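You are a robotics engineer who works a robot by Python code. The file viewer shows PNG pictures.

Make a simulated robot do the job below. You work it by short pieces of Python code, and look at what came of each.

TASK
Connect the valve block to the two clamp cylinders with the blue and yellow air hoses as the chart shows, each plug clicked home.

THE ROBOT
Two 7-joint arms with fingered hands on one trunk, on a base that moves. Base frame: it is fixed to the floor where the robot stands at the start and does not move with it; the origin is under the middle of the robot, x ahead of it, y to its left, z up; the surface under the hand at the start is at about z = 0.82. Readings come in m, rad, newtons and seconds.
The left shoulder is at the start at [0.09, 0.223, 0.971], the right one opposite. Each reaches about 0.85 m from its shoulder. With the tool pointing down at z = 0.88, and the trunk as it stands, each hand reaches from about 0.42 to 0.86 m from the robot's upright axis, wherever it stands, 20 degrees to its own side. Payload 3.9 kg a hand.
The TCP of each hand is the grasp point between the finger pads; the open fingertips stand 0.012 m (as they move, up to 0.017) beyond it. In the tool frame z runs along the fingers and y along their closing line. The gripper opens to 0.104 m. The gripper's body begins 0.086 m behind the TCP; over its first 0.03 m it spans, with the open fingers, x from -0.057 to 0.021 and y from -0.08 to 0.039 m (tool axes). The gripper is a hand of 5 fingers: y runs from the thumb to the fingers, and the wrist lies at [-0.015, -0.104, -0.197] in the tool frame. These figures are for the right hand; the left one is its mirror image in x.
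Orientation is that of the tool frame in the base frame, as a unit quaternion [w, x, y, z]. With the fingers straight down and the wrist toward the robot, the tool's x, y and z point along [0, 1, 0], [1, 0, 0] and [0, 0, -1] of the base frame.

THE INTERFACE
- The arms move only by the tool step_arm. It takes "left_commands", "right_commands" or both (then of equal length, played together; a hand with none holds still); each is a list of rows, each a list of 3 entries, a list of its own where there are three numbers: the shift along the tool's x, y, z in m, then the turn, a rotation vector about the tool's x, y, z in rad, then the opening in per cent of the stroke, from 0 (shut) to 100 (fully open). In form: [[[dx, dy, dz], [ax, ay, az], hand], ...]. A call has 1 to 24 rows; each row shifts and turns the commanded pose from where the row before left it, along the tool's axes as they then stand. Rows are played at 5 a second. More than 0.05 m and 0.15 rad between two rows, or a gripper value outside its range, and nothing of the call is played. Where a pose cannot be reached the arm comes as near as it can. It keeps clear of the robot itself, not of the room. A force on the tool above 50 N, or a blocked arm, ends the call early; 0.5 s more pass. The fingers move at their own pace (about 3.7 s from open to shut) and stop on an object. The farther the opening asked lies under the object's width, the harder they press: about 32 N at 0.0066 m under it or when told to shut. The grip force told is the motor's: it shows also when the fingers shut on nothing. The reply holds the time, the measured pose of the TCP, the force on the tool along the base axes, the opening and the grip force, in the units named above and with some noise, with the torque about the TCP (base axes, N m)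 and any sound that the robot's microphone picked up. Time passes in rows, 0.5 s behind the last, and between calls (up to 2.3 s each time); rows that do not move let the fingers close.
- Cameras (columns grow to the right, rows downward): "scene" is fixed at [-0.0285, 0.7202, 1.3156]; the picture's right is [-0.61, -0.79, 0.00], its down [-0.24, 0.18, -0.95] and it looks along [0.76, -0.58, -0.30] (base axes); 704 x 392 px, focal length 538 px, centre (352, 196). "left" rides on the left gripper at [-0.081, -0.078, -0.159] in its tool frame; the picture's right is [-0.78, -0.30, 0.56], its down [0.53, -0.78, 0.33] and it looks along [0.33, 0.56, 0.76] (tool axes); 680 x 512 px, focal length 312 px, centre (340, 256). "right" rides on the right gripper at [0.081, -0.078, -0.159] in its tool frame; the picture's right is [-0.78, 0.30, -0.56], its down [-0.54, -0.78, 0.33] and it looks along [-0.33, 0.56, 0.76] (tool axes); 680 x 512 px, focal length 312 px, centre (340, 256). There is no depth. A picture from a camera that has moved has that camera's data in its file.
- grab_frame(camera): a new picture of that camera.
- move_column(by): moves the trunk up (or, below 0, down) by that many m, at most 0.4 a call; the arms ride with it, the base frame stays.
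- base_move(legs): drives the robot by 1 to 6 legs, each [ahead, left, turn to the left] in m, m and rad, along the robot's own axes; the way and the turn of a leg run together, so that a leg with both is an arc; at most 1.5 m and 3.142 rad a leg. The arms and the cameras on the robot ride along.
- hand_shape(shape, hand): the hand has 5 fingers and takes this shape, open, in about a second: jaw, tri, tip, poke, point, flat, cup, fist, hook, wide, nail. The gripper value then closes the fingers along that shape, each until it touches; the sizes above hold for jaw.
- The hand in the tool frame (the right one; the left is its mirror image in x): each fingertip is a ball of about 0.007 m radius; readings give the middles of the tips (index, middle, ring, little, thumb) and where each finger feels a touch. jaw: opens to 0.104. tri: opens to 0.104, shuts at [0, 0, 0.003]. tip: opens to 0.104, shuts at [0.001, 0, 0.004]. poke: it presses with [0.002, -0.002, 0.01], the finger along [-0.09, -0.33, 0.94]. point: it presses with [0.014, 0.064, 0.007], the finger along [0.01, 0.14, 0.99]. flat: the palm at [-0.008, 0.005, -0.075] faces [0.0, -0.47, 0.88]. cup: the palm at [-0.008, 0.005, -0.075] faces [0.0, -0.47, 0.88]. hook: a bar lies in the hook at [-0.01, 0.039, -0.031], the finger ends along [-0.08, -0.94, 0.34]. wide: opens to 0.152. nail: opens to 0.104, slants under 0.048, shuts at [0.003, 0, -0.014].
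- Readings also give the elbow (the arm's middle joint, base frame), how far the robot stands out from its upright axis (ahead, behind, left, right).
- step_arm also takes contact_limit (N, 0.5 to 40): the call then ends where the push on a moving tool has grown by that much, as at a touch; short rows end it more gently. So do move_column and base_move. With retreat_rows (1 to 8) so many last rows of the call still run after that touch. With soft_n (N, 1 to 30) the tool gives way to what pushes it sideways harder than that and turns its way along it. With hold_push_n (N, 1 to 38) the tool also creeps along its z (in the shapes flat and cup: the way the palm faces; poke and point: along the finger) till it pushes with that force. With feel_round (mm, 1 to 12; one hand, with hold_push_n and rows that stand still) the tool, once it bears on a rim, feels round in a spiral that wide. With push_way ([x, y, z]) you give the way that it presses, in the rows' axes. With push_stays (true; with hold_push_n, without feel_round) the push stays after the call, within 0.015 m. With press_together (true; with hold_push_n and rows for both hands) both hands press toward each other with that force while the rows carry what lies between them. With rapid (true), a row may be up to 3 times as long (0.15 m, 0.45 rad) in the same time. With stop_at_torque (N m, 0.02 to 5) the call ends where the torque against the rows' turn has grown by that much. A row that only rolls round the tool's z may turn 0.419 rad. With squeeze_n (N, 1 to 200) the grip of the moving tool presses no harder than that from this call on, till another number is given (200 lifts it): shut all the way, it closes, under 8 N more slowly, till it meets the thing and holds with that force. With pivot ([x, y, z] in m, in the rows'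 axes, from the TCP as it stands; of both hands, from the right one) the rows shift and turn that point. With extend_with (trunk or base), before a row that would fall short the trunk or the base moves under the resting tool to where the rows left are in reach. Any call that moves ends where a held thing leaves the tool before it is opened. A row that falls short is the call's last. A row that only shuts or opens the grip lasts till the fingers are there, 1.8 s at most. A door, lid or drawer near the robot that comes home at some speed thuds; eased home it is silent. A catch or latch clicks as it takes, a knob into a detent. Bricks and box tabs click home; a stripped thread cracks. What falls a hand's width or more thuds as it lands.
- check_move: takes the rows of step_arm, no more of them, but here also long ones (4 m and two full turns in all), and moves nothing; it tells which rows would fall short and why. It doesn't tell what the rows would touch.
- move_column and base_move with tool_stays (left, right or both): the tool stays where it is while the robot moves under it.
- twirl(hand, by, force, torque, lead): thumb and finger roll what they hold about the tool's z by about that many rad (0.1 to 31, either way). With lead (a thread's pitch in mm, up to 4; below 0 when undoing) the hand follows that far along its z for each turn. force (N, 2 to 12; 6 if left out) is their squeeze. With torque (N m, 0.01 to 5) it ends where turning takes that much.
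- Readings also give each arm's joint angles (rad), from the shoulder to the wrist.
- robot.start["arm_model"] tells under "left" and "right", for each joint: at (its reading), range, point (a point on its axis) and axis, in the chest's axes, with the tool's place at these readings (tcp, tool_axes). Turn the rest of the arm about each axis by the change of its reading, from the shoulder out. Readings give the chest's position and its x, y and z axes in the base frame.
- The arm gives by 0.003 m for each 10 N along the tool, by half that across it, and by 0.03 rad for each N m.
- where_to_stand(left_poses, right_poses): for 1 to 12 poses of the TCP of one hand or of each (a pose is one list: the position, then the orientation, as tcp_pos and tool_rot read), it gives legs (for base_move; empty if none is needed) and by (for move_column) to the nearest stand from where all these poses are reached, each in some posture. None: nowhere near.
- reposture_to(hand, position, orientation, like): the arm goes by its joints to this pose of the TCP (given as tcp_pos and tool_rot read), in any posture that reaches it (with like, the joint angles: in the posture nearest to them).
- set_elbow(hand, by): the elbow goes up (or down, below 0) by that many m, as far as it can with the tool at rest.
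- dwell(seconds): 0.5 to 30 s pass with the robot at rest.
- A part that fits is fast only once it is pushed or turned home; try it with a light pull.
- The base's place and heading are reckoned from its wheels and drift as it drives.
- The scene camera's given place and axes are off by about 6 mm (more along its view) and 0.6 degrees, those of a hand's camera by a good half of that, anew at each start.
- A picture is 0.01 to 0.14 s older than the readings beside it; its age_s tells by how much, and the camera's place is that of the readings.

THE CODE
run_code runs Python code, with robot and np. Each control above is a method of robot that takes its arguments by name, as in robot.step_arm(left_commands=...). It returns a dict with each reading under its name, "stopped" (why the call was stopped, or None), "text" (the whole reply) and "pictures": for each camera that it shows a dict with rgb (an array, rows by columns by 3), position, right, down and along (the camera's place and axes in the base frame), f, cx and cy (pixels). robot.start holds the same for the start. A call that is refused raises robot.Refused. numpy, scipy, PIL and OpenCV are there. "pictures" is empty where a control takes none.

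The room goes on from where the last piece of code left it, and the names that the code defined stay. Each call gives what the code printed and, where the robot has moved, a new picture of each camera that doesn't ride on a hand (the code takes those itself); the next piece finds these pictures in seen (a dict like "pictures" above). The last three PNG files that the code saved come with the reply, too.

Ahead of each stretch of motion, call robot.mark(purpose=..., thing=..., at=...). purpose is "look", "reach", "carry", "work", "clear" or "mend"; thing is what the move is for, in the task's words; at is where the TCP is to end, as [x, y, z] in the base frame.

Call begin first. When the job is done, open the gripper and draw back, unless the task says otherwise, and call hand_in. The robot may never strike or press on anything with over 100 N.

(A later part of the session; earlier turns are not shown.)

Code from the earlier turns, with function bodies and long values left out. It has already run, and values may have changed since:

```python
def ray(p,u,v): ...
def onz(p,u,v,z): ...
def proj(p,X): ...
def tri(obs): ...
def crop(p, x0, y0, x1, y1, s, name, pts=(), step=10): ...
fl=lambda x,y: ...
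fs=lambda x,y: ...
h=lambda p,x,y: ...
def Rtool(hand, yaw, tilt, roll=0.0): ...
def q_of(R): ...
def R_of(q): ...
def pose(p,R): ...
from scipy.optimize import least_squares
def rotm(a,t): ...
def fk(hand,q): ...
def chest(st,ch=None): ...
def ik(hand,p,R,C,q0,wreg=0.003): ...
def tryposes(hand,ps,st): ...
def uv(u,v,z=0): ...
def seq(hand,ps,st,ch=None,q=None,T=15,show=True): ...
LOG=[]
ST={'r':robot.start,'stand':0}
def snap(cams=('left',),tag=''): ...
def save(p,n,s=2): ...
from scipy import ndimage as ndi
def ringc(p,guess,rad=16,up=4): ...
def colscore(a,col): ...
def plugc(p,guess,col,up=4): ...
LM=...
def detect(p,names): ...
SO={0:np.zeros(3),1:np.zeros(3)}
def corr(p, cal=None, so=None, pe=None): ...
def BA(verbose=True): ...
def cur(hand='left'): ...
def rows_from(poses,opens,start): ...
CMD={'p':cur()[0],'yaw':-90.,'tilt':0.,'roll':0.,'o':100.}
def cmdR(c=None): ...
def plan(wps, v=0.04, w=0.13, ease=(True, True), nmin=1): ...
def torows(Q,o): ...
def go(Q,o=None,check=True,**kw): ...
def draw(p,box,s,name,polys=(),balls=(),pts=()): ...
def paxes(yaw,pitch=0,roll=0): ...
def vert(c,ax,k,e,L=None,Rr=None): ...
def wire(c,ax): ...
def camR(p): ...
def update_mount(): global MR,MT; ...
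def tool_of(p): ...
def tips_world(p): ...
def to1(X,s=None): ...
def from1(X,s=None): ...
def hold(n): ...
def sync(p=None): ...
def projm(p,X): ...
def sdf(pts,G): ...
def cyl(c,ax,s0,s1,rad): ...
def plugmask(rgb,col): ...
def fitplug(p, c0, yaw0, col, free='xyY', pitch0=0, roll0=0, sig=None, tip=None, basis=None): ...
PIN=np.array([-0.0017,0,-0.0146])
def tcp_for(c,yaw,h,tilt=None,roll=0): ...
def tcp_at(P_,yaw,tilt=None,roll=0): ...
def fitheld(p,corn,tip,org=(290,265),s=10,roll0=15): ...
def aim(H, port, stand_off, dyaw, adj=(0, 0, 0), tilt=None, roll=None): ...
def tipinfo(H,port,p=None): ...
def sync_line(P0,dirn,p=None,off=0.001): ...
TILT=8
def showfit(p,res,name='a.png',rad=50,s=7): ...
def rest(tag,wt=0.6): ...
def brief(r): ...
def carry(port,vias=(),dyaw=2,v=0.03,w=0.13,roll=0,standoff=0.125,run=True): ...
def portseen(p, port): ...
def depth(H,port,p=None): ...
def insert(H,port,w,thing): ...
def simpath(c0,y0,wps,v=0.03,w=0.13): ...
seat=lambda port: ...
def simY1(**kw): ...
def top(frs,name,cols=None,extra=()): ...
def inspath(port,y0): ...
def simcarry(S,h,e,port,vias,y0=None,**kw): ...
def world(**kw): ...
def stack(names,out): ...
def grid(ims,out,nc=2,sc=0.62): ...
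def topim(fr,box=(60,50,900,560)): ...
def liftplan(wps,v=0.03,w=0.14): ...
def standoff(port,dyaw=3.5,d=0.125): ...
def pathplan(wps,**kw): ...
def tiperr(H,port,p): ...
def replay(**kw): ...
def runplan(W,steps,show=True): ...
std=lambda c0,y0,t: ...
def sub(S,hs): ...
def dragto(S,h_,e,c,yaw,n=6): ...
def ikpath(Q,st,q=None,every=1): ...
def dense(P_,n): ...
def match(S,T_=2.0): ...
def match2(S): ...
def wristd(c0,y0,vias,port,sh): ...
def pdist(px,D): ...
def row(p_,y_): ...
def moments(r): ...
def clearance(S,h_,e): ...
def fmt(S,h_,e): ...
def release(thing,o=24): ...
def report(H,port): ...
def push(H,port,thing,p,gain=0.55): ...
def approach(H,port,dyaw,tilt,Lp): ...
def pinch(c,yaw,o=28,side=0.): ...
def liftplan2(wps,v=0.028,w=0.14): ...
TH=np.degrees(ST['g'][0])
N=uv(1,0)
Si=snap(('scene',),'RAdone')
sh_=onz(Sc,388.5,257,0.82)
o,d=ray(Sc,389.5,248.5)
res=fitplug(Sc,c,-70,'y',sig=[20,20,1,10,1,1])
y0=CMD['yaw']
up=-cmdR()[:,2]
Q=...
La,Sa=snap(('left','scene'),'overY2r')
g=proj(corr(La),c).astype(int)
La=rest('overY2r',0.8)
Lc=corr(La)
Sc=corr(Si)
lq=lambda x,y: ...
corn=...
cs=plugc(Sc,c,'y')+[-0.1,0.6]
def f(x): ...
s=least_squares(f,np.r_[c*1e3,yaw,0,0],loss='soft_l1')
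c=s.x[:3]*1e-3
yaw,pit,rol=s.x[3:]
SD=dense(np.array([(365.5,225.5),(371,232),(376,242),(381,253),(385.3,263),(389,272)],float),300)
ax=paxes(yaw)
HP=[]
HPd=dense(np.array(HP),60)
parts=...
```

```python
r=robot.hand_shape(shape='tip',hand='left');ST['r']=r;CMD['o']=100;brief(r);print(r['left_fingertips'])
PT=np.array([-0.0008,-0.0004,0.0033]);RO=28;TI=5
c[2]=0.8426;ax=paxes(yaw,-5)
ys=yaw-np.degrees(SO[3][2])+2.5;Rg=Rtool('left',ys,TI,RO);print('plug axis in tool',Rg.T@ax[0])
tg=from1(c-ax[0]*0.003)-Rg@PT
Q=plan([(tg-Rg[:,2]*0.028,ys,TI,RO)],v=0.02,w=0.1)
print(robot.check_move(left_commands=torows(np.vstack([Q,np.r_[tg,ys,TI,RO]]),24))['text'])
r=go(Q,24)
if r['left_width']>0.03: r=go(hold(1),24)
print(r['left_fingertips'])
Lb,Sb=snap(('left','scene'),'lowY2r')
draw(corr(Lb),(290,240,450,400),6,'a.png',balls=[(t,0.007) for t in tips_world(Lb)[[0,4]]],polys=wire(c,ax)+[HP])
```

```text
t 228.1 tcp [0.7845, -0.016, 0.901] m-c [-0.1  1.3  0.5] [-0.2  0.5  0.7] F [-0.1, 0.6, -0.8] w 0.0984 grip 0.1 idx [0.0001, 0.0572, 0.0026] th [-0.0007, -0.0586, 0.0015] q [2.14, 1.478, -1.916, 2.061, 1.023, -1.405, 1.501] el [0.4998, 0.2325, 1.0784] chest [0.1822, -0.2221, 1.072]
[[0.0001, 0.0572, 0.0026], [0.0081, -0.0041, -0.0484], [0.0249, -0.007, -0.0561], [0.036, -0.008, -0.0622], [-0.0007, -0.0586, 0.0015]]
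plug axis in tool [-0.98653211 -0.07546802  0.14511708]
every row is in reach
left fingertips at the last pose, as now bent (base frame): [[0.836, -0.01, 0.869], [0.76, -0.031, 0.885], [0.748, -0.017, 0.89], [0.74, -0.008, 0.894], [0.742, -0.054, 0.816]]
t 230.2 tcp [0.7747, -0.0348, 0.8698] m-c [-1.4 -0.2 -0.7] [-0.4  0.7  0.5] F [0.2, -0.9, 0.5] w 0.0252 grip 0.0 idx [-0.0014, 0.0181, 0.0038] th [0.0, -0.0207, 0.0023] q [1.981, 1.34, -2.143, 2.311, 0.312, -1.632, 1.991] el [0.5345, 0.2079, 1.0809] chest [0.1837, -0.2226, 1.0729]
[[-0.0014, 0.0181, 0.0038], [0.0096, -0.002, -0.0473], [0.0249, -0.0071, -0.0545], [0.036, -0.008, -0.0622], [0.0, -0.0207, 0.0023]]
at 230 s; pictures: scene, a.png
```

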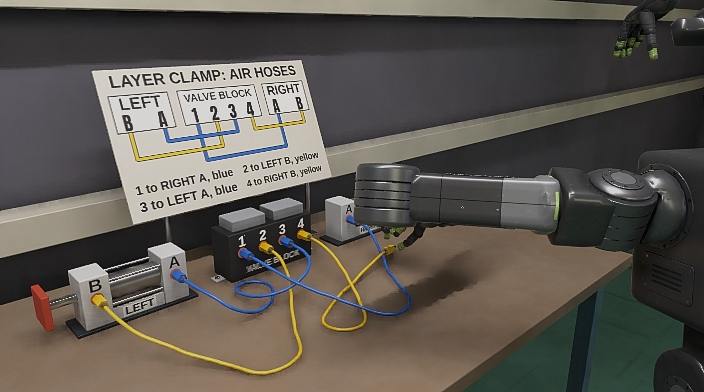

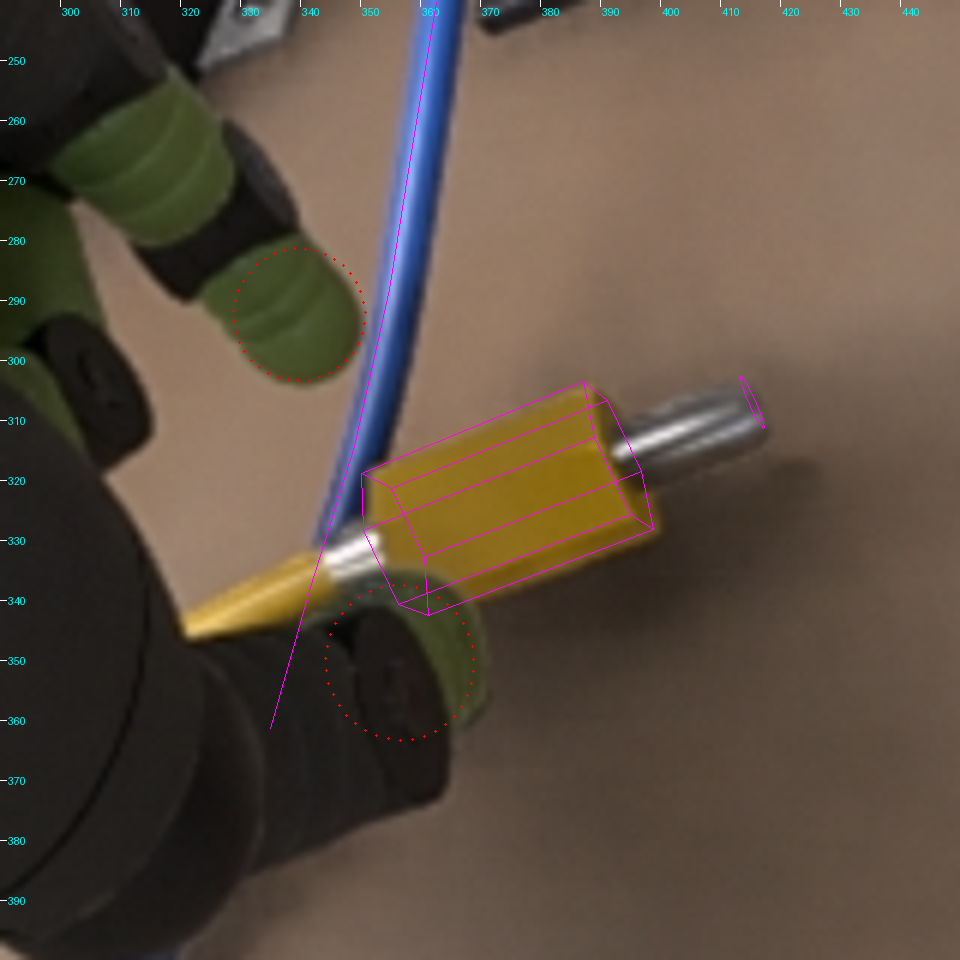

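```python
Lb=rest('lowY2r',0.85)
r2=fitplug(corr(Lb),c,yaw,'y',free='xyY',pitch0=-5,sig=[20,20,1,2,1,1]);print(r2)
X,e=tri([(corr(La),*proj(corr(La),s.x[:3]*1e-3)),(corr(Lb),*proj(corr(Lb),r2[0]))]);print(X,e)
o,d=ray(corr(Lb),*proj(corr(Lb),r2[0]));zz=0.5*(X[2]+0.8426);c2=o+d*(zz-o[2])/d[2];print(c2)
PT=np.array([-0.0007,-0.0009,0.0025])
ys=CMD['yaw']-3.5;Rg=Rtool('left',ys,TI,RO);print(Rg.T@ax[0])
tg=from1(c2-ax[0]*0.003)-Rg@PT
r=go(plan([(tg-Rg[:,2]*0.017,ys,TI,RO),(tg,ys,TI,RO)],v=0.008),24)
Lb2=snap(('left',),'atY2r')
r3=fitplug(corr(Lb2),c2,yaw,'y',free='xyY',pitch0=-5,sig=[20,20,1,2,1,1]);t_,R_=tool_of(Lb2);print('plug centre in tool',R_.T@(from1(r3[0])-t_),r3)
draw(corr(Lb2),(290,250,420,380),7,'a.png',balls=[(t,0.007) for t in tips_world(Lb2)[[0,4]]],polys=wire(c2,ax))
```

```text
cam-cmd mm [-0.7 -0.3  0.4]
(array([ 0.79235943, -0.0309661 ,  0.8426    ]), np.float64(-69.59942959956119), np.float64(-5.0), np.float64(0.0), 0.13960404595353515, np.float64(-0.3967805790566432))
[ 0.79376545 -0.02944538  0.84089116] [array([ 0.1, -0.1]), array([-0.1,  0.1])]
[ 0.79308391 -0.03023062  0.84174558]
[-0.98457283 -0.02174747  0.17361849]
t 231.9 tcp [0.7892, -0.0307, 0.8452] m-c [-0.6  0.9  0.6] [-0.4  0.3  0.6] F [-0.9, 0.0, 0.3] w 0.0226 grip 0.2 idx [-0.0003, 0.0193, 0.0043] th [0.0, -0.0207, 0.0023] q [1.922, 1.356, -2.169, 2.253, 0.216, -1.506, 2.0] el [0.5301, 0.2073, 1.075] chest [0.1837, -0.2227, 1.0729]
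plug centre in tool [-0.00431218 -0.00259385  0.00154185] (array([ 0.79179253, -0.03146673,  0.84174558]), np.float64(-70.3161003698037), np.float64(-5.0), np.float64(0.0), 0.14155229291689866, np.float64(-0.994628361836312))
at 232 s; pictures: scene, a.png
```

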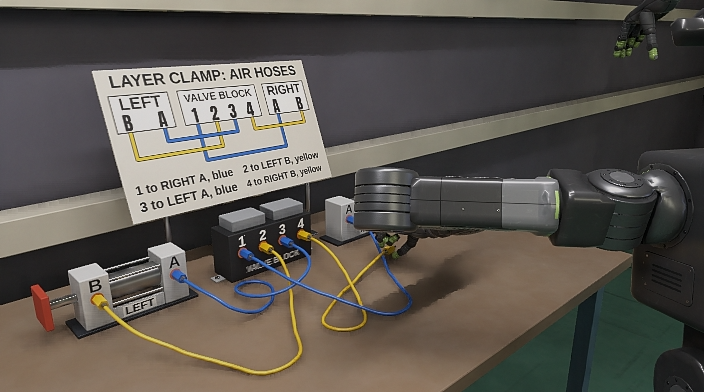

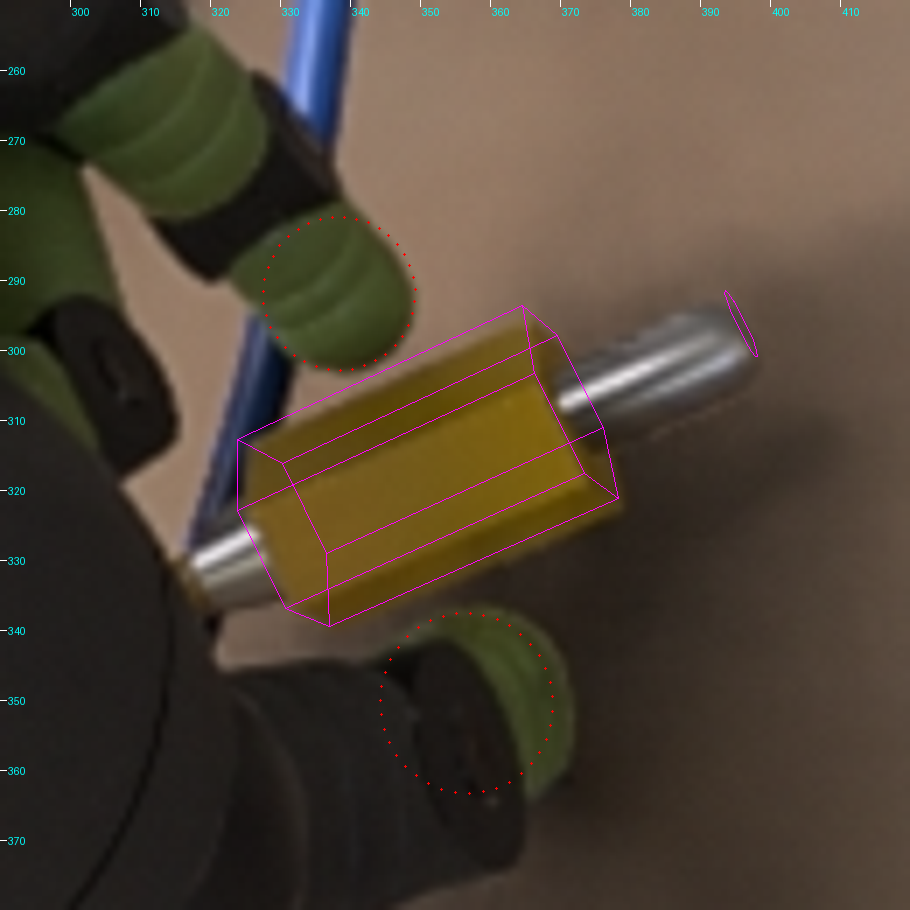

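```python
r=go(hold(2),0,squeeze_n=6)
Lg=snap(('left',),'shutY2r')
draw(corr(Lg),(290,250,420,380),7,'a.png',balls=[(t,0.007) for t in tips_world(Lg)[[0,4]]],polys=wire(c2,ax))
```

```text
t 233.4 tcp [0.7896, -0.0309, 0.8449] m-c [-0.2  0.7  0.3] [-0.4  0.3  0.6] F [0.1, -0.6, 1.1] w 0.0102 grip 6.3 idx [-0.0006, 0.0143, 0.0034] th [-0.0002, -0.0118, 0.003] q [1.922, 1.354, -2.169, 2.251, 0.216, -1.506, 2.002] el [0.53, 0.208, 1.0722] chest [0.1837, -0.2226, 1.0729]
    left_touch: [[-0.0015, 0.0089, 0.0045], -, -, -, [0.0, -0.0071, 0.0032]]
at 233 s; pictures: scene, a.png
```

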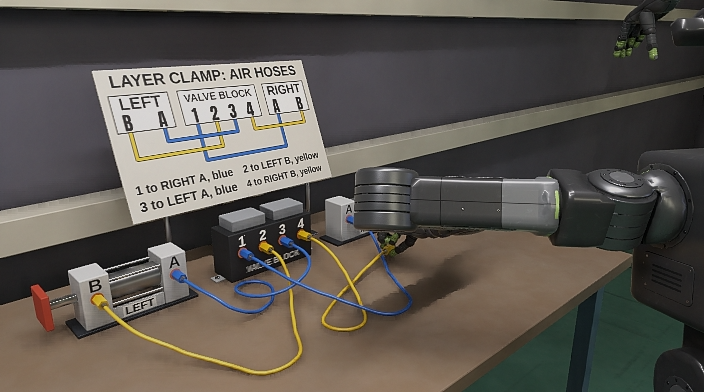

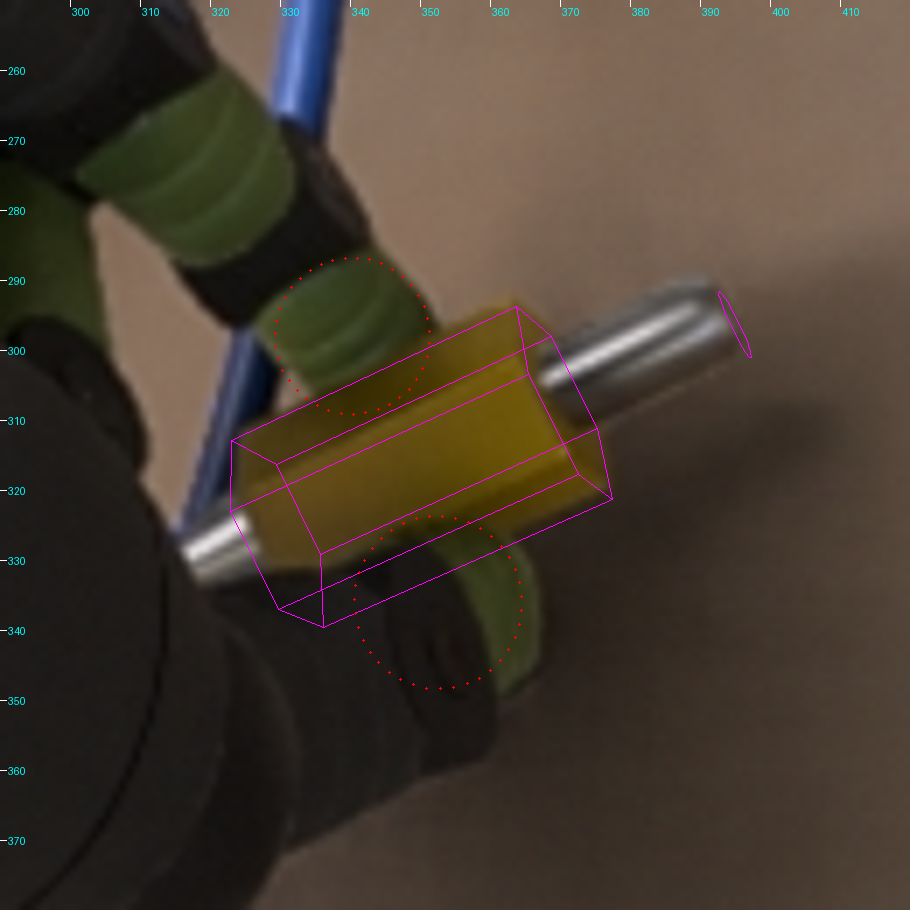

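```python
PINH=np.array([-0.0007,0.001,0.0035]);TILT=10
robot.mark(purpose='carry',thing='yellow hose plug to RIGHT B',at=[float(v) for v in tcp_at(LM['RB']-N*0.04,TH)])
p_,y_=standoff('RB',dyaw=1.5);up=-cmdR()[:,2];RR=-14
Q=np.vstack([hold(2),plan([(CMD['p']+up*0.018+ax[0]*0.004,CMD['yaw'],TI,26),(tcp_at([0.795,-0.105,0.885],-38,8,8),-38,8,8),(tcp_at(p_,y_,roll=RR),y_,TILT,RR)],v=0.025,w=0.14)]);print(len(Q))
t=robot.check_move(left_commands=torows(np.vstack([Q,np.r_[tcp_at(LM['RB']-N*0.006,y_,TILT,RR),y_,TILT,RR]]),0))['text'];print(t)
assert 'fall short' not in t
r=go(Q,0,squeeze_n=15)
Lp,Sp=snap(('left','scene'),'preRB');save(Lp,'a.png',1)
draw(corr(Lp),(300,275,410,355),10,'b.png')
```

```text
16
every row is in reach
left fingertips at the last pose, as now bent (base frame): [[0.929, -0.149, 0.875], [0.91, -0.154, 0.933], [0.894, -0.159, 0.939], [0.882, -0.159, 0.943], [0.931, -0.173, 0.882]]
t 237.7 tcp [0.8124, -0.1734, 0.8863] m-c [ 2.6  0.3 -1.1] [-0.5  0.5  0.3] F [-0.3, -0.3, -0.9] w 0.0086 grip 14.9 idx [-0.0014, 0.0123, 0.0038] th [-0.0002, -0.0118, 0.003] q [1.934, 0.742, -1.792, 1.475, 1.485, -1.854, 2.902] el [0.6299, 0.0391, 1.1144] chest [0.1849, -0.2237, 1.0701]
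    left_touch: [[-0.0012, 0.0087, 0.0043], -, -, -, [0.0, -0.0068, 0.0026]]
at 238 s; pictures: scene, a.png, b.png
```

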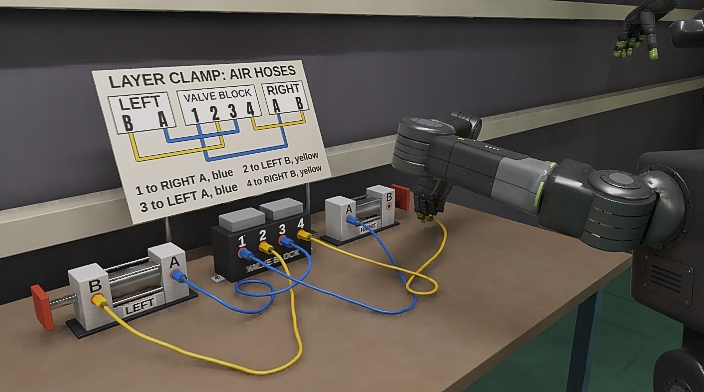

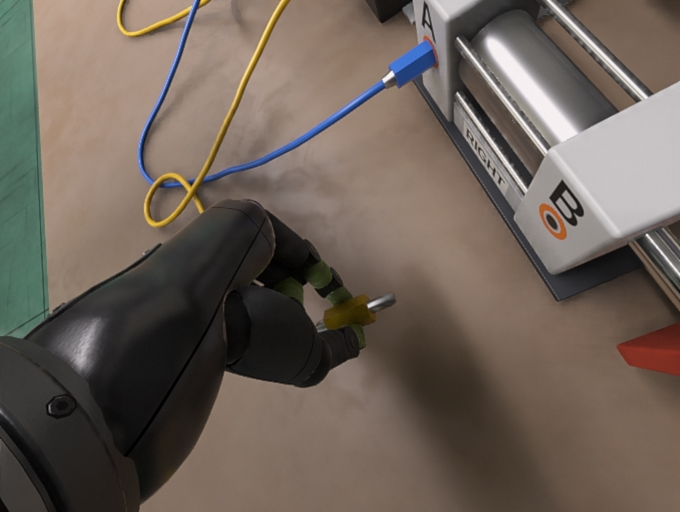

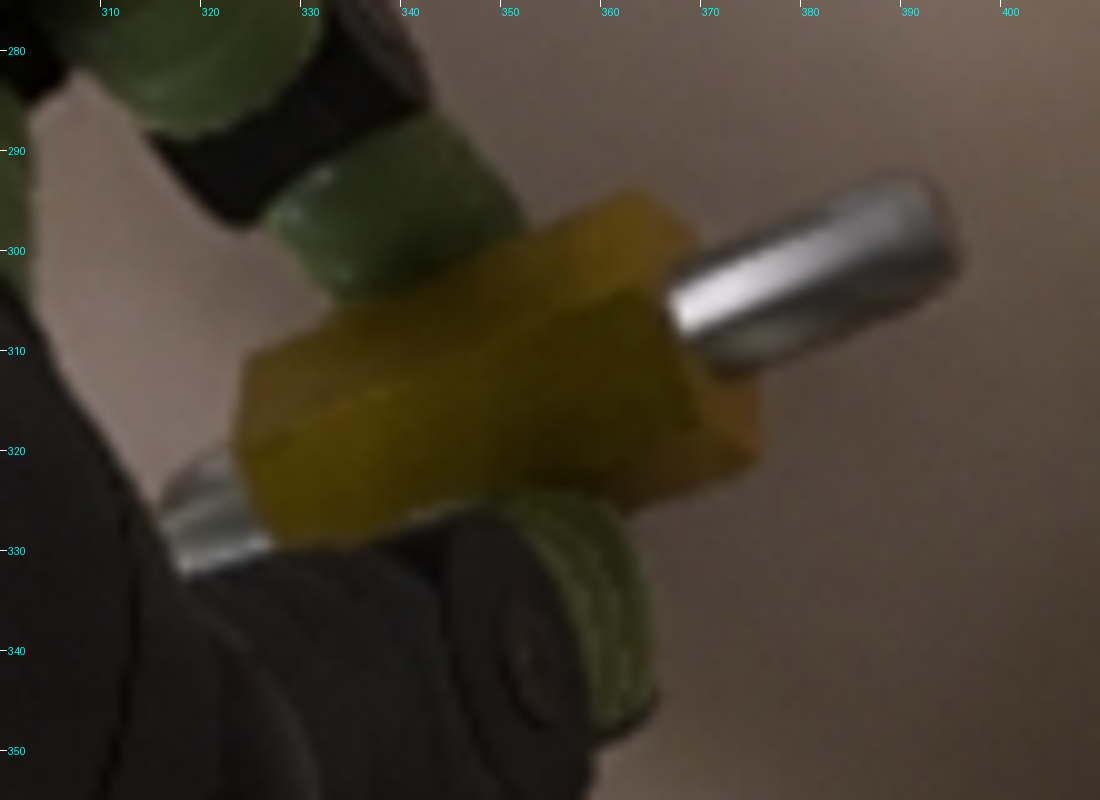

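```python
Lp=rest('preRB');update_mount();detect(corr(Lp),['RB']);BA(False)
TH=np.degrees(ST['g'][0]);N=uv(1,0);V=uv(0,1)
q=corr(Lp);t,R=tool_of(Lp);t=to1(t);R=rotm([0,0,1],SO[3][2])@R;org=np.array([300,275])
corn=[(0,1,637,187),(1,1,643,287),(2,1,702,420),(3,1,763,460),(5,1,697,228),(0,-1,247,357),(1,-1,231,450)]
def mod(x): return t+R@x[:3]*1e-3,paxes(*x[3:])
def f(x):
    c_,ax=mod(x);r=[]
    for k,e,u,v in corn: r+=list((proj(q,vert(c_,ax,k,e))-np.array([u,v])/10-org)/0.5)
    r+=list((proj(q,c_+ax[0]*0.0298)-np.array([928,218])/10-org)/0.5)
    return r+[(x[1]-0.6)/0.7,(x[2]-2.8)/1.3,x[4]/5]
s=least_squares(f,[-4,0,3,5,0,16],loss='soft_l1');print(s.x.round(1),np.sqrt(np.diag(np.linalg.inv(s.jac.T@s.jac))).round(1),s.fun.round(1))
c_,ax=mod(s.x);tipw=c_+ax[0]*0.0298;H=dict(c=c_,ax=ax,tip=tipw,tip_tool=R.T@(tipw-t));print(H['tip_tool'])
portseen(Lp,'RB');report(H,'RB')
draw(corr(Sp),(380,190,460,245),12,'a.png',polys=wire(c_,ax)+[[c_-ax[0]*0.014,c_-ax[0]*0.04]],pts=[LM['RB']])
```

```text
cam-cmd mm [ 1.9  0.7 -0.8]
136 left {'RB': [2.2, -2.3]}
left [ 0.9 -0.3  4.8  6.2 -3.9 -0.2] [0.7 0.7 1.  1.7 2.  1.9]
right [-1.4  0.8  5.8 -2.7 -5.7  2.7] [1.9 1.7 1.4 2.9 3.  2.4]
scene [  8.9  -0.8 -11.8   3.7   4.    2.1] [3.5 3.  2.  2.7 3.2 2.3]
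stands {1: array([0., 0., 0.]), 0: array([ 1.1, -0.6,  2.1]), 2: array([0.8, 3.2, 2.7]), 3: array([1.1, 3.2, 2.7])} yaw 5.6 [0.9183 0.8798 0.8286] [2.7 0.7 1.1 0.8]
rms 0.2 {(1, 'Y1f'): array([ 0.9, -0.4])}
pose err max [0.0009 0.0009 0.0005 0.0013 0.0014 0.0015]
[-2.2  1.1  4.6  2.9  4.7 15. ] [0.5 0.6 1.1 0.5 1.4 1.5] [-0.2 -0.7 -1.2 -1.7  0.3  0.5  0.4  0.1  0.   0.1 -0.4 -0.1 -0.3  0.8
  2.4  0.4  0.8  1.4  0.9]
[-0.03166335 -0.00168588  0.00770098]
seen-fit mm [0.5 0.3 0.2]
tip->port u,v,z [ 0.0927  0.0012 -0.0047] plug yaw - cmd yaw -4.063787542472981 pitch 4.742964188826359
at 241 s; pictures: a.png
```

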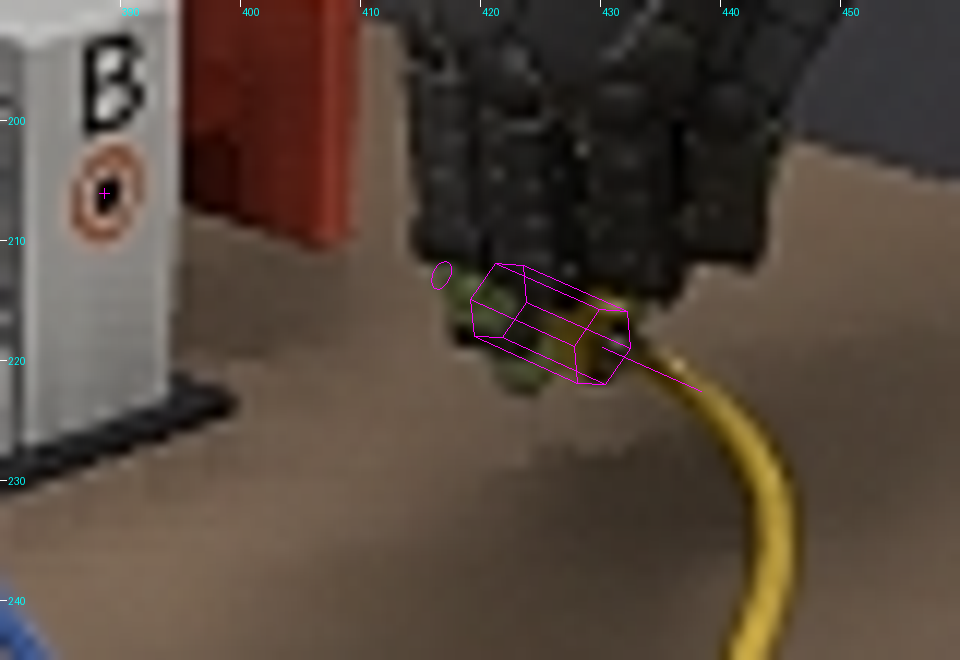

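```python
s=least_squares(lambda x:f(x)+[(x[2]-2.9)/0.35],s.x,loss='soft_l1');print(s.x.round(1))
c_,ax=mod(s.x);tipw=c_+ax[0]*0.0298;H=dict(c=c_,ax=ax,tip=tipw,tip_tool=R.T@(tipw-t));report(H,'RB')
p=approach(H,'RB',-4.6,7,Lp)
Sn=snap(('scene',),'nearRB');crop(Sn,360,180,440,235,8,'a.png');crop(p,300,275,410,355,6,'b.png')
if np.linalg.norm(ST['r']['left_force'])<2.5:
    ok=push(H,'RB','yellow hose plug into RIGHT B',p);print(ok)
crop(LOG[-1],300,275,410,355,6,'c.png')
```

```text
[-2.8  0.4  3.1  2.8  5.  14.8]
tip->port u,v,z [ 0.0923  0.0015 -0.0066] plug yaw - cmd yaw -4.141560462784961 pitch 5.010511042808545
seen-fit mm [0.5 0.3 0.2]
t 245.0 tcp [0.8982, -0.1649, 0.8813] m-c [-0.2 -0.2 -0.9] [-0.2  0.3  0.3] F [0.1, 0.3, 0.2] w 0.0082 grip 15.0 idx [-0.0014, 0.0123, 0.0038] th [-0.0009, -0.01, 0.0034] q [1.876, 0.553, -1.817, 0.909, 1.463, -1.798, 2.56] el [0.6383, -0.0247, 1.1091] chest [0.1845, -0.2234, 1.0714]
    left_touch: [[-0.0011, 0.0088, 0.0038], -, -, -, [-0.002, -0.0069, 0.003]]
tip err [-5.   0.7 -0.1]
t 247.4 tcp [0.9057, -0.163, 0.8815] m-c [-4.1  1.  -0.5] [0.  0.6 0.4] F [-2.7, 0.7, -0.9] w 0.0082 grip 15.2 idx [-0.0014, 0.0123, 0.0038] th [0.0007, -0.011, 0.0023] q [1.866, 0.525, -1.813, 0.84, 1.457, -1.798, 2.517] el [0.6415, -0.0343, 1.1037] chest [0.184, -0.2233, 1.0713]
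    left_touch: [[0.0004, 0.0086, 0.0037], -, -, -, [0.0, -0.0061, 0.003]]
    stopped in row 6 (left hand): the force on the tool changed by as much as was asked; the commanded pose now lies on the row's line, as far along as the tool got
TIP rel. port (in, left, up) mm [ 1.3  0.8 -0.5] force [-2.6  1.  -0.9]
STOPPED AT THE FACE
False
at 248 s; pictures: scene, a.png, b.png, c.png
```

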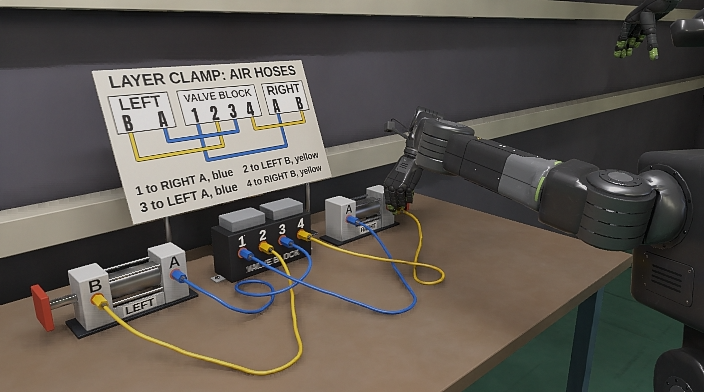

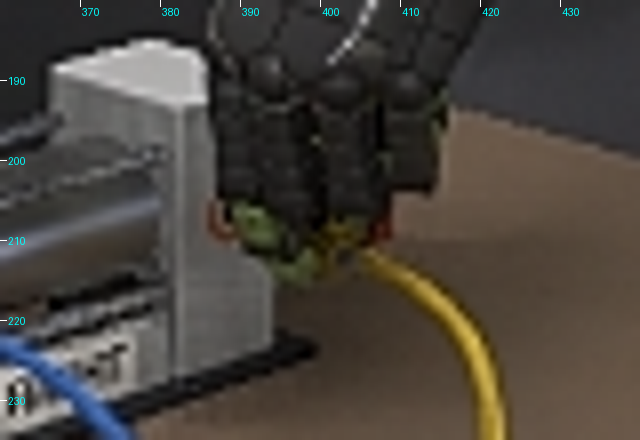

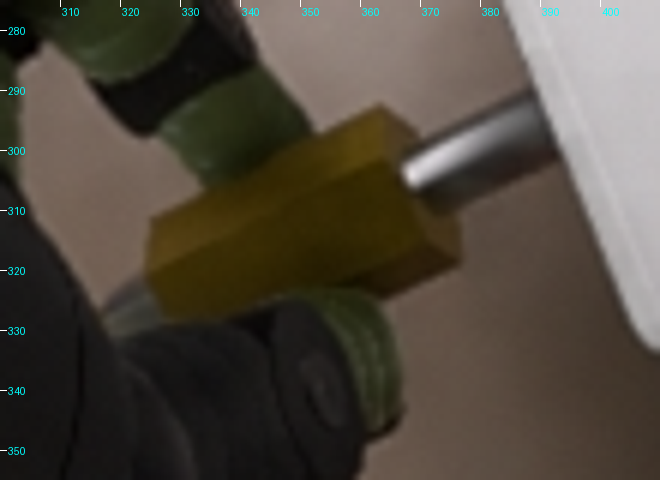

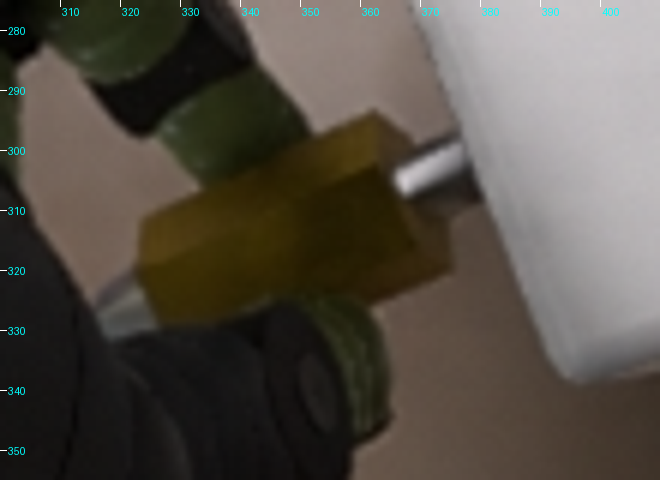

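```python
Lf,Sf=snap(('left','scene'),'faceRB');Lnr=[x for x in LOG if x['tag']=='nearRB' and x['cam']=='left'][0]
def edge_v(p,us):
    q=corr(p);out=[];g=p['rgb'].astype('f4').mean(-1)
    for u_ in us:
        vs=np.linspace(-0.018,-0.034,161);X=LM['RB']+N*u_+np.outer(vs,V)+[0,0,0.039];px=projm(q,X)-0.5
        if px[:,0].max()>678: continue
        I=ndi.map_coordinates(g,[px[:,1],px[:,0]],order=1);dI=np.gradient(ndi.gaussian_filter1d(I,2));out.append(vs[np.argmin(dI)])
    return np.round(np.array(out)*1e3,1)
for p_ in(Lp,Lnr,Lf): print(edge_v(p_,[0.004,0.007,0.010,0.013,0.016]))
crop(Lf,305,280,395,345,12,'a.png')
ideal=LM['RB']-N*0.0298;axi=paxes(TH,0,15)
draw(corr(Sf),(375,192,420,225),20,'b.png',polys=wire(ideal,axi)+[[ideal-N*0.014,ideal-N*0.04]])
ideal=LM['RA']-N*0.0145;axi=paxes(TH,0,5)
draw(corr(Sf),(335,205,380,238),20,'c.png',polys=wire(ideal,axi)+[[ideal-N*0.014,ideal-N*0.04]])
```

```text
[-23.1 -23.2 -23.2 -23.2]
[-22.5 -23.2 -23.8 -24.3 -24.3]
[-22.4 -24.3 -24.8 -25.2 -25.5]
at 248 s; pictures: a.png, b.png, c.png
```

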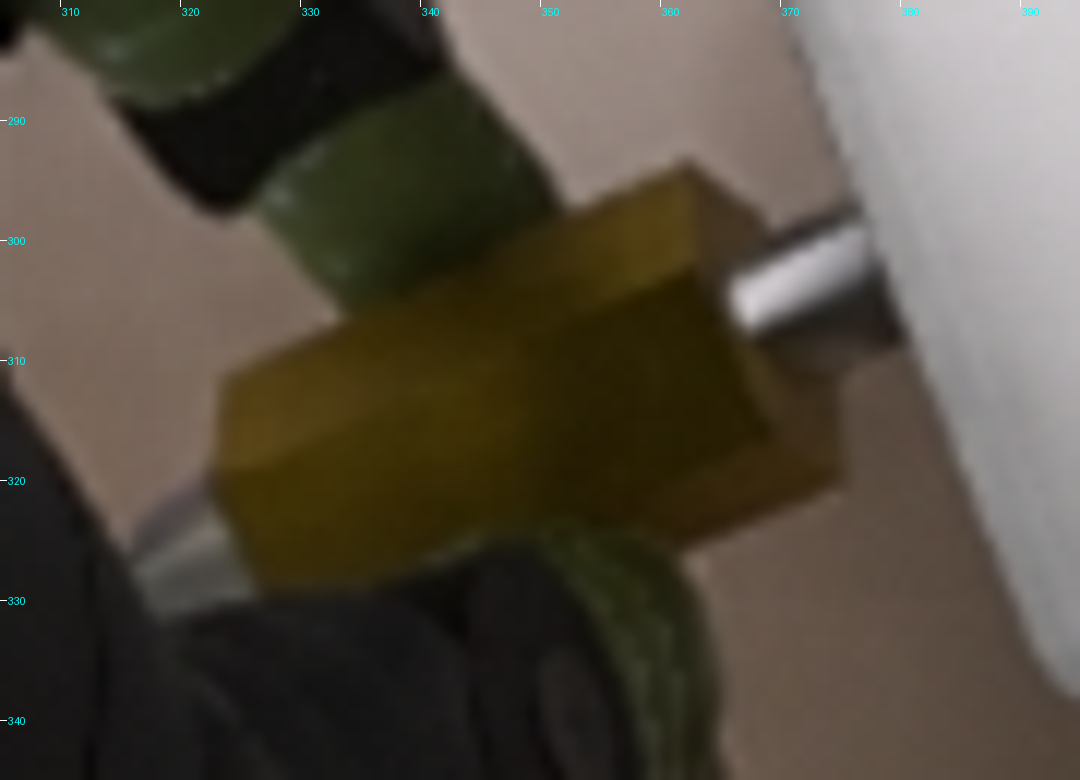

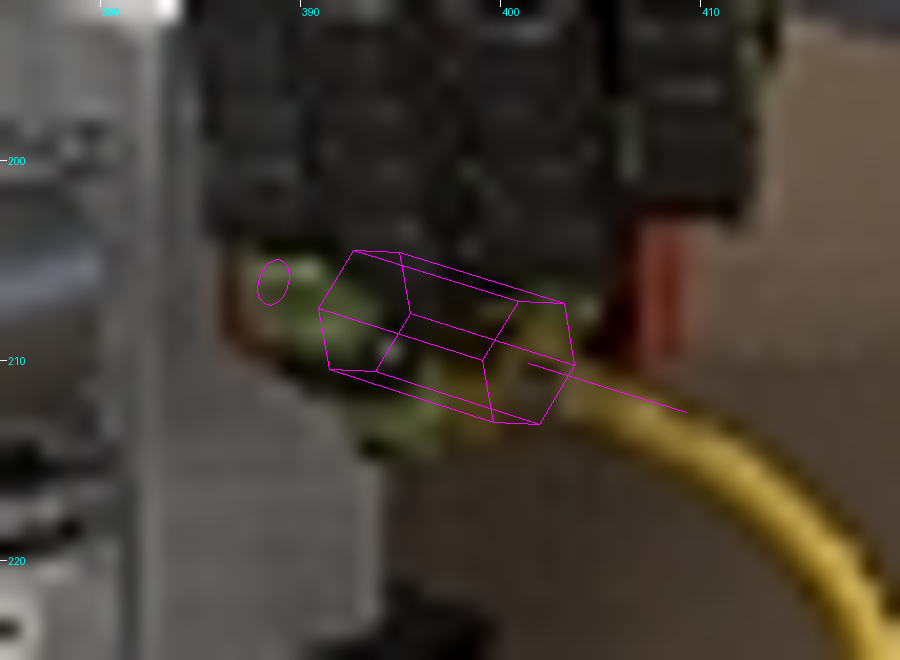

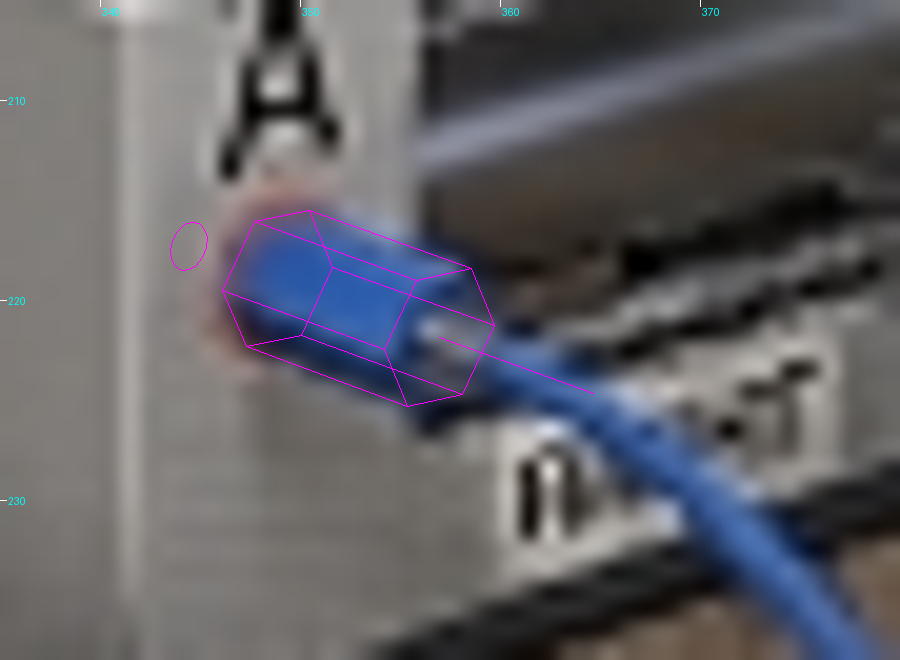

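```python
Ns=rotm([0,0,1],-SO[3][2])@N
r=go(hold(3),0,hold_push_n=7,feel_round=4,push_way=[float(v) for v in cmdR().T@Ns])
p=snap(('left',),'feelRB');tipinfo(H,'RB',p);print(moments(r))
crop(p,300,275,410,355,6,'c.png')
```

```text
t 251.4 tcp [0.913, -0.1622, 0.8808] m-c [ 8.1  2.2 -1.2] [-0.4  0.8 -1.1] F [-4.9, -0.3, 0.4] w 0.0082 grip 15.5 idx [-0.0014, 0.0123, 0.0038] th [0.0001, -0.011, 0.0033] q [1.857, 0.504, -1.806, 0.77, 1.443, -1.784, 2.447] el [0.6443, -0.04, 1.1041] chest [0.1837, -0.2261, 1.0705]
    left_touch: [[0.0006, 0.0092, 0.0039], -, -, -, [0.0005, -0.0058, 0.0034]]
    the left tool went since the first touch: [0.0093, 0.0013, 0.0011]
    stopped in row 3 (left hand): it sank and bears again, or is held from two sides; the commanded pose is now the measured one
TIP rel. port (in, left, up) mm [10.7  0.6 -0.4] force [-3.8 -0.3  0. ]
(array([-4.9,  0.2,  0.4]), array([-0.007,  0.101, -0.08 ]))
at 251 s; pictures: scene, c.png
```

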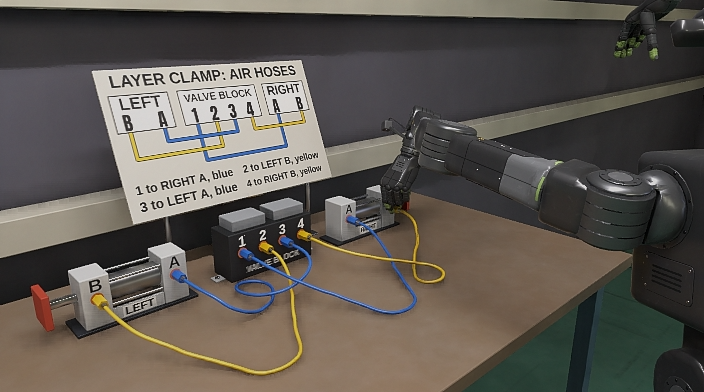

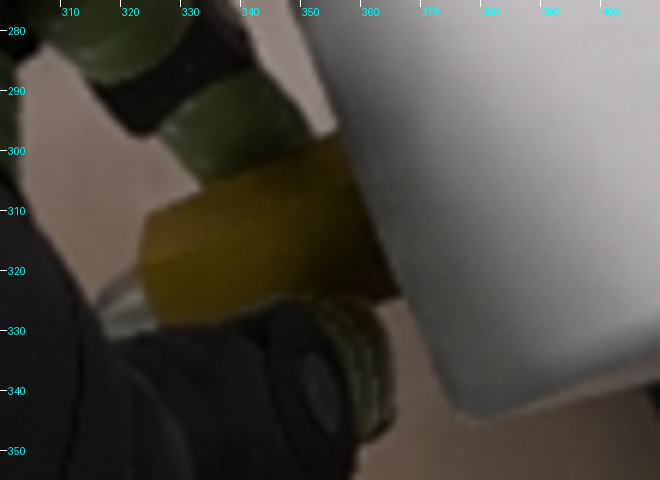

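```python
sync(p);CMD['yaw']-=1.3;CMD['tilt']-=0.4
ori=(CMD['yaw'],CMD['tilt'],CMD['roll']);Yt=cmdR()[:,1];P0=CMD['p']-Ns*0.0107;ST['P0']=P0
r=go(plan([(P0+Ns*0.026-Yt*0.0015,)+ori],v=0.002,ease=(False,False)),0,contact_limit=22,squeeze_n=22)
p=snap(('left',),'homeRB');tipinfo(H,'RB',p);print(moments(r))
if r['stopped']: sync_line(P0-Yt*0.0013,Ns,p,0.0)
if 'snap' in r['text']:
    r=go(plan([(P0+Ns*0.0115,)+ori],v=0.005,ease=(False,False)),0)
    p=snap(('left',),'pullRB');tipinfo(H,'RB',p)
crop(p,290,275,400,355,6,'c.png')
```

```text
t 253.4 tcp [0.9245, -0.1639, 0.8826] m-c [-5.1 -2.1  0.8] [-0.1  0.9  0.5] F [-18.7, 0.8, 1.8] w 0.0072 grip 21.7 idx [0.0001, 0.0147, 0.0039] th [0.0044, -0.0101, 0.0017] q [1.836, 0.428, -1.805, 0.592, 1.435, -1.775, 2.347] el [0.6394, -0.0692, 1.0962] chest [0.1817, -0.2238, 1.0718]
    left_touch: [[0.0003, 0.0102, 0.0042], -, -, -, [0.0047, -0.0049, 0.0026]]
    heard: snap
TIP rel. port (in, left, up) mm [21.  -1.5  0.3] force [-18.5   2.6   1.8]
(array([-18.5,   2.6,   1.8]), array([0.047, 0.403, 0.   ]))
t 254.5 tcp [0.9192, -0.1605, 0.8818] m-c [4.2 1.3 0.4] [-0.4 -0.2  0.5] F [8.7, -0.7, 0.9] w 0.0072 grip 21.9 idx [0.0001, 0.0131, 0.0037] th [0.0005, -0.0113, 0.0024] q [1.855, 0.503, -1.792, 0.757, 1.426, -1.778, 2.44] el [0.6427, -0.0433, 1.1] chest [0.1866, -0.2238, 1.0707]
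    left_touch: [[-0.001, 0.0084, 0.0034], -, -, -, [0.0011, -0.0067, 0.0032]]
TIP rel. port (in, left, up) mm [16.8  0.2  0.9] force [ 8.6 -1.5  0.9]
at 254 s; pictures: scene, c.png
```

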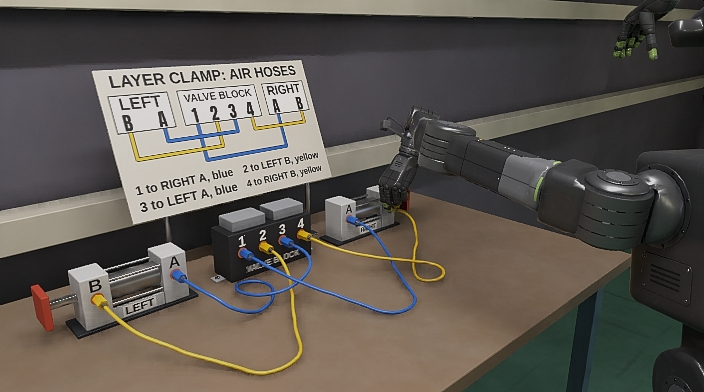

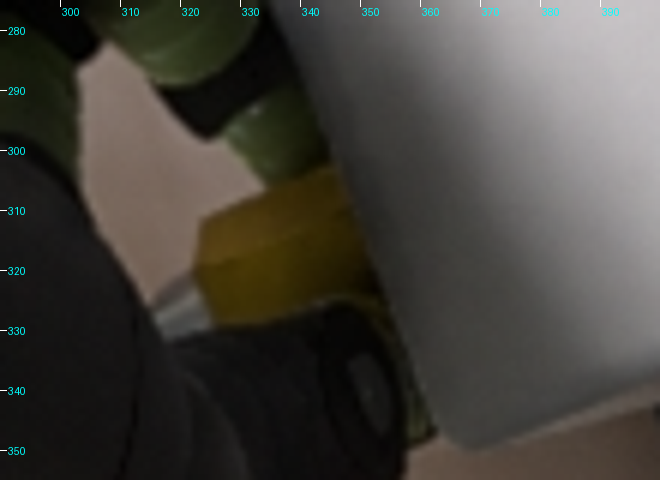

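```python
r=release('yellow hose plug in RIGHT B',o=30)
y0=CMD['yaw'];up=-cmdR()[:,2]
end=np.array([0.74,-0.2,1.08])
Q=plan([(CMD['p']-N*0.007+up*0.026,y0-2,7,-13),(CMD['p']-N*0.05+[0,0,0.08],y0-25,6,-7),(end,-80,0,0)],v=0.04,w=0.149)
print(len(Q))
robot.mark(purpose='clear',thing='yellow hose plug in RIGHT B',at=[float(v) for v in end])
r=go(Q,[30]*3+[100]*(len(Q)-3))
print(r['text'])
pl,ps=snap(('left','scene'))
save(pl,'a.png')
```

```text
t 256.1 tcp [0.9209, -0.1614, 0.8817] m-c [2.5 0.5 0.3] [-0.3  0.2  0.4] F [-0.1, 0.4, -0.3] w 0.0298 grip 0.0 idx [0.0005, 0.0234, 0.0042] th [0.0002, -0.0239, 0.0026] q [1.85, 0.487, -1.792, 0.726, 1.428, -1.782, 2.421] el [0.6433, -0.0467, 1.1048] chest [0.1844, -0.2241, 1.0713]
13
t 259.3 tcp [0.7419, -0.1991, 1.0801] m-c [1.9 0.9 0.1] [-0.   0.2  0.6] F [-1.1, 0.6, -0.7] w 0.1006 grip 0.1 idx [0.0001, 0.0565, 0.0036] th [-0.0004, -0.0609, 0.0016] q [2.402, 0.834, -1.759, 1.82, 1.435, -1.766, 1.499] el [0.5796, 0.0878, 1.2105] chest [0.1844, -0.2234, 1.0713]
time: 259.3
left_tcp_pos: [0.7419, -0.1991, 1.0801]
left_tool_rot: [-0.001, 0.639, 0.769, -0.001]
left_force: [-1.1, 0.6, -0.7]
left_ft_torque: [0.02, 0.01, 0.0]
left_width: 0.1006
left_grip_force: 0.1
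left_shape: tip
left_fingertips: [[0.0001, 0.0565, 0.0036], [0.0083, -0.0038, -0.0471], [0.0255, -0.0068, -0.0561], [0.0366, -0.0079, -0.0614], [-0.0004, -0.0609, 0.0016]]
left_joint angles: [2.402, 0.834, -1.759, 1.82, 1.435, -1.766, 1.499]
left_elbow: [0.5796, 0.0878, 1.2105]
right_tcp_pos: [0.5946, -0.628, 1.2558]
right_tool_rot: [-0.002, 0.847, 0.532, 0.0]
right_force: [0.1, -0.3, -0.3]
right_ft_torque: [0.01, 0.07, -0.03]
right_width: 0.1039
right_grip_force: 0.1
right_shape: jaw
right_fingertips: [[0.0056, 0.0583, 0.0036], [-0.0117, 0.0596, 0.004], [-0.0279, 0.0595, 0.0003], [-0.0436, 0.0568, -0.0192], [-0.0005, -0.0594, 0.002]]
right_joint angles: [2.334, 0.457, -1.255, 1.084, -1.738, 1.824, -2.539]
right_elbow: [0.2836, -0.6614, 1.2422]
left joints allow a turn about the tool's z of: [2.793, -1.571]
trunk travel left (down, up): [-0.189, 0.203]
robot x, y, heading: [0.1742, -0.2151, -0.448]
stands out: [0.637, 0.419, 0.524, 0.426]
chest position: [0.1844, -0.2234, 1.0713]
chest axes: [[0.89, -0.4308, -0.1493], [0.4356, 0.9001, -0.0004], [0.1345, -0.0646, 0.9888]]
at 259 s; pictures: scene, a.png
```

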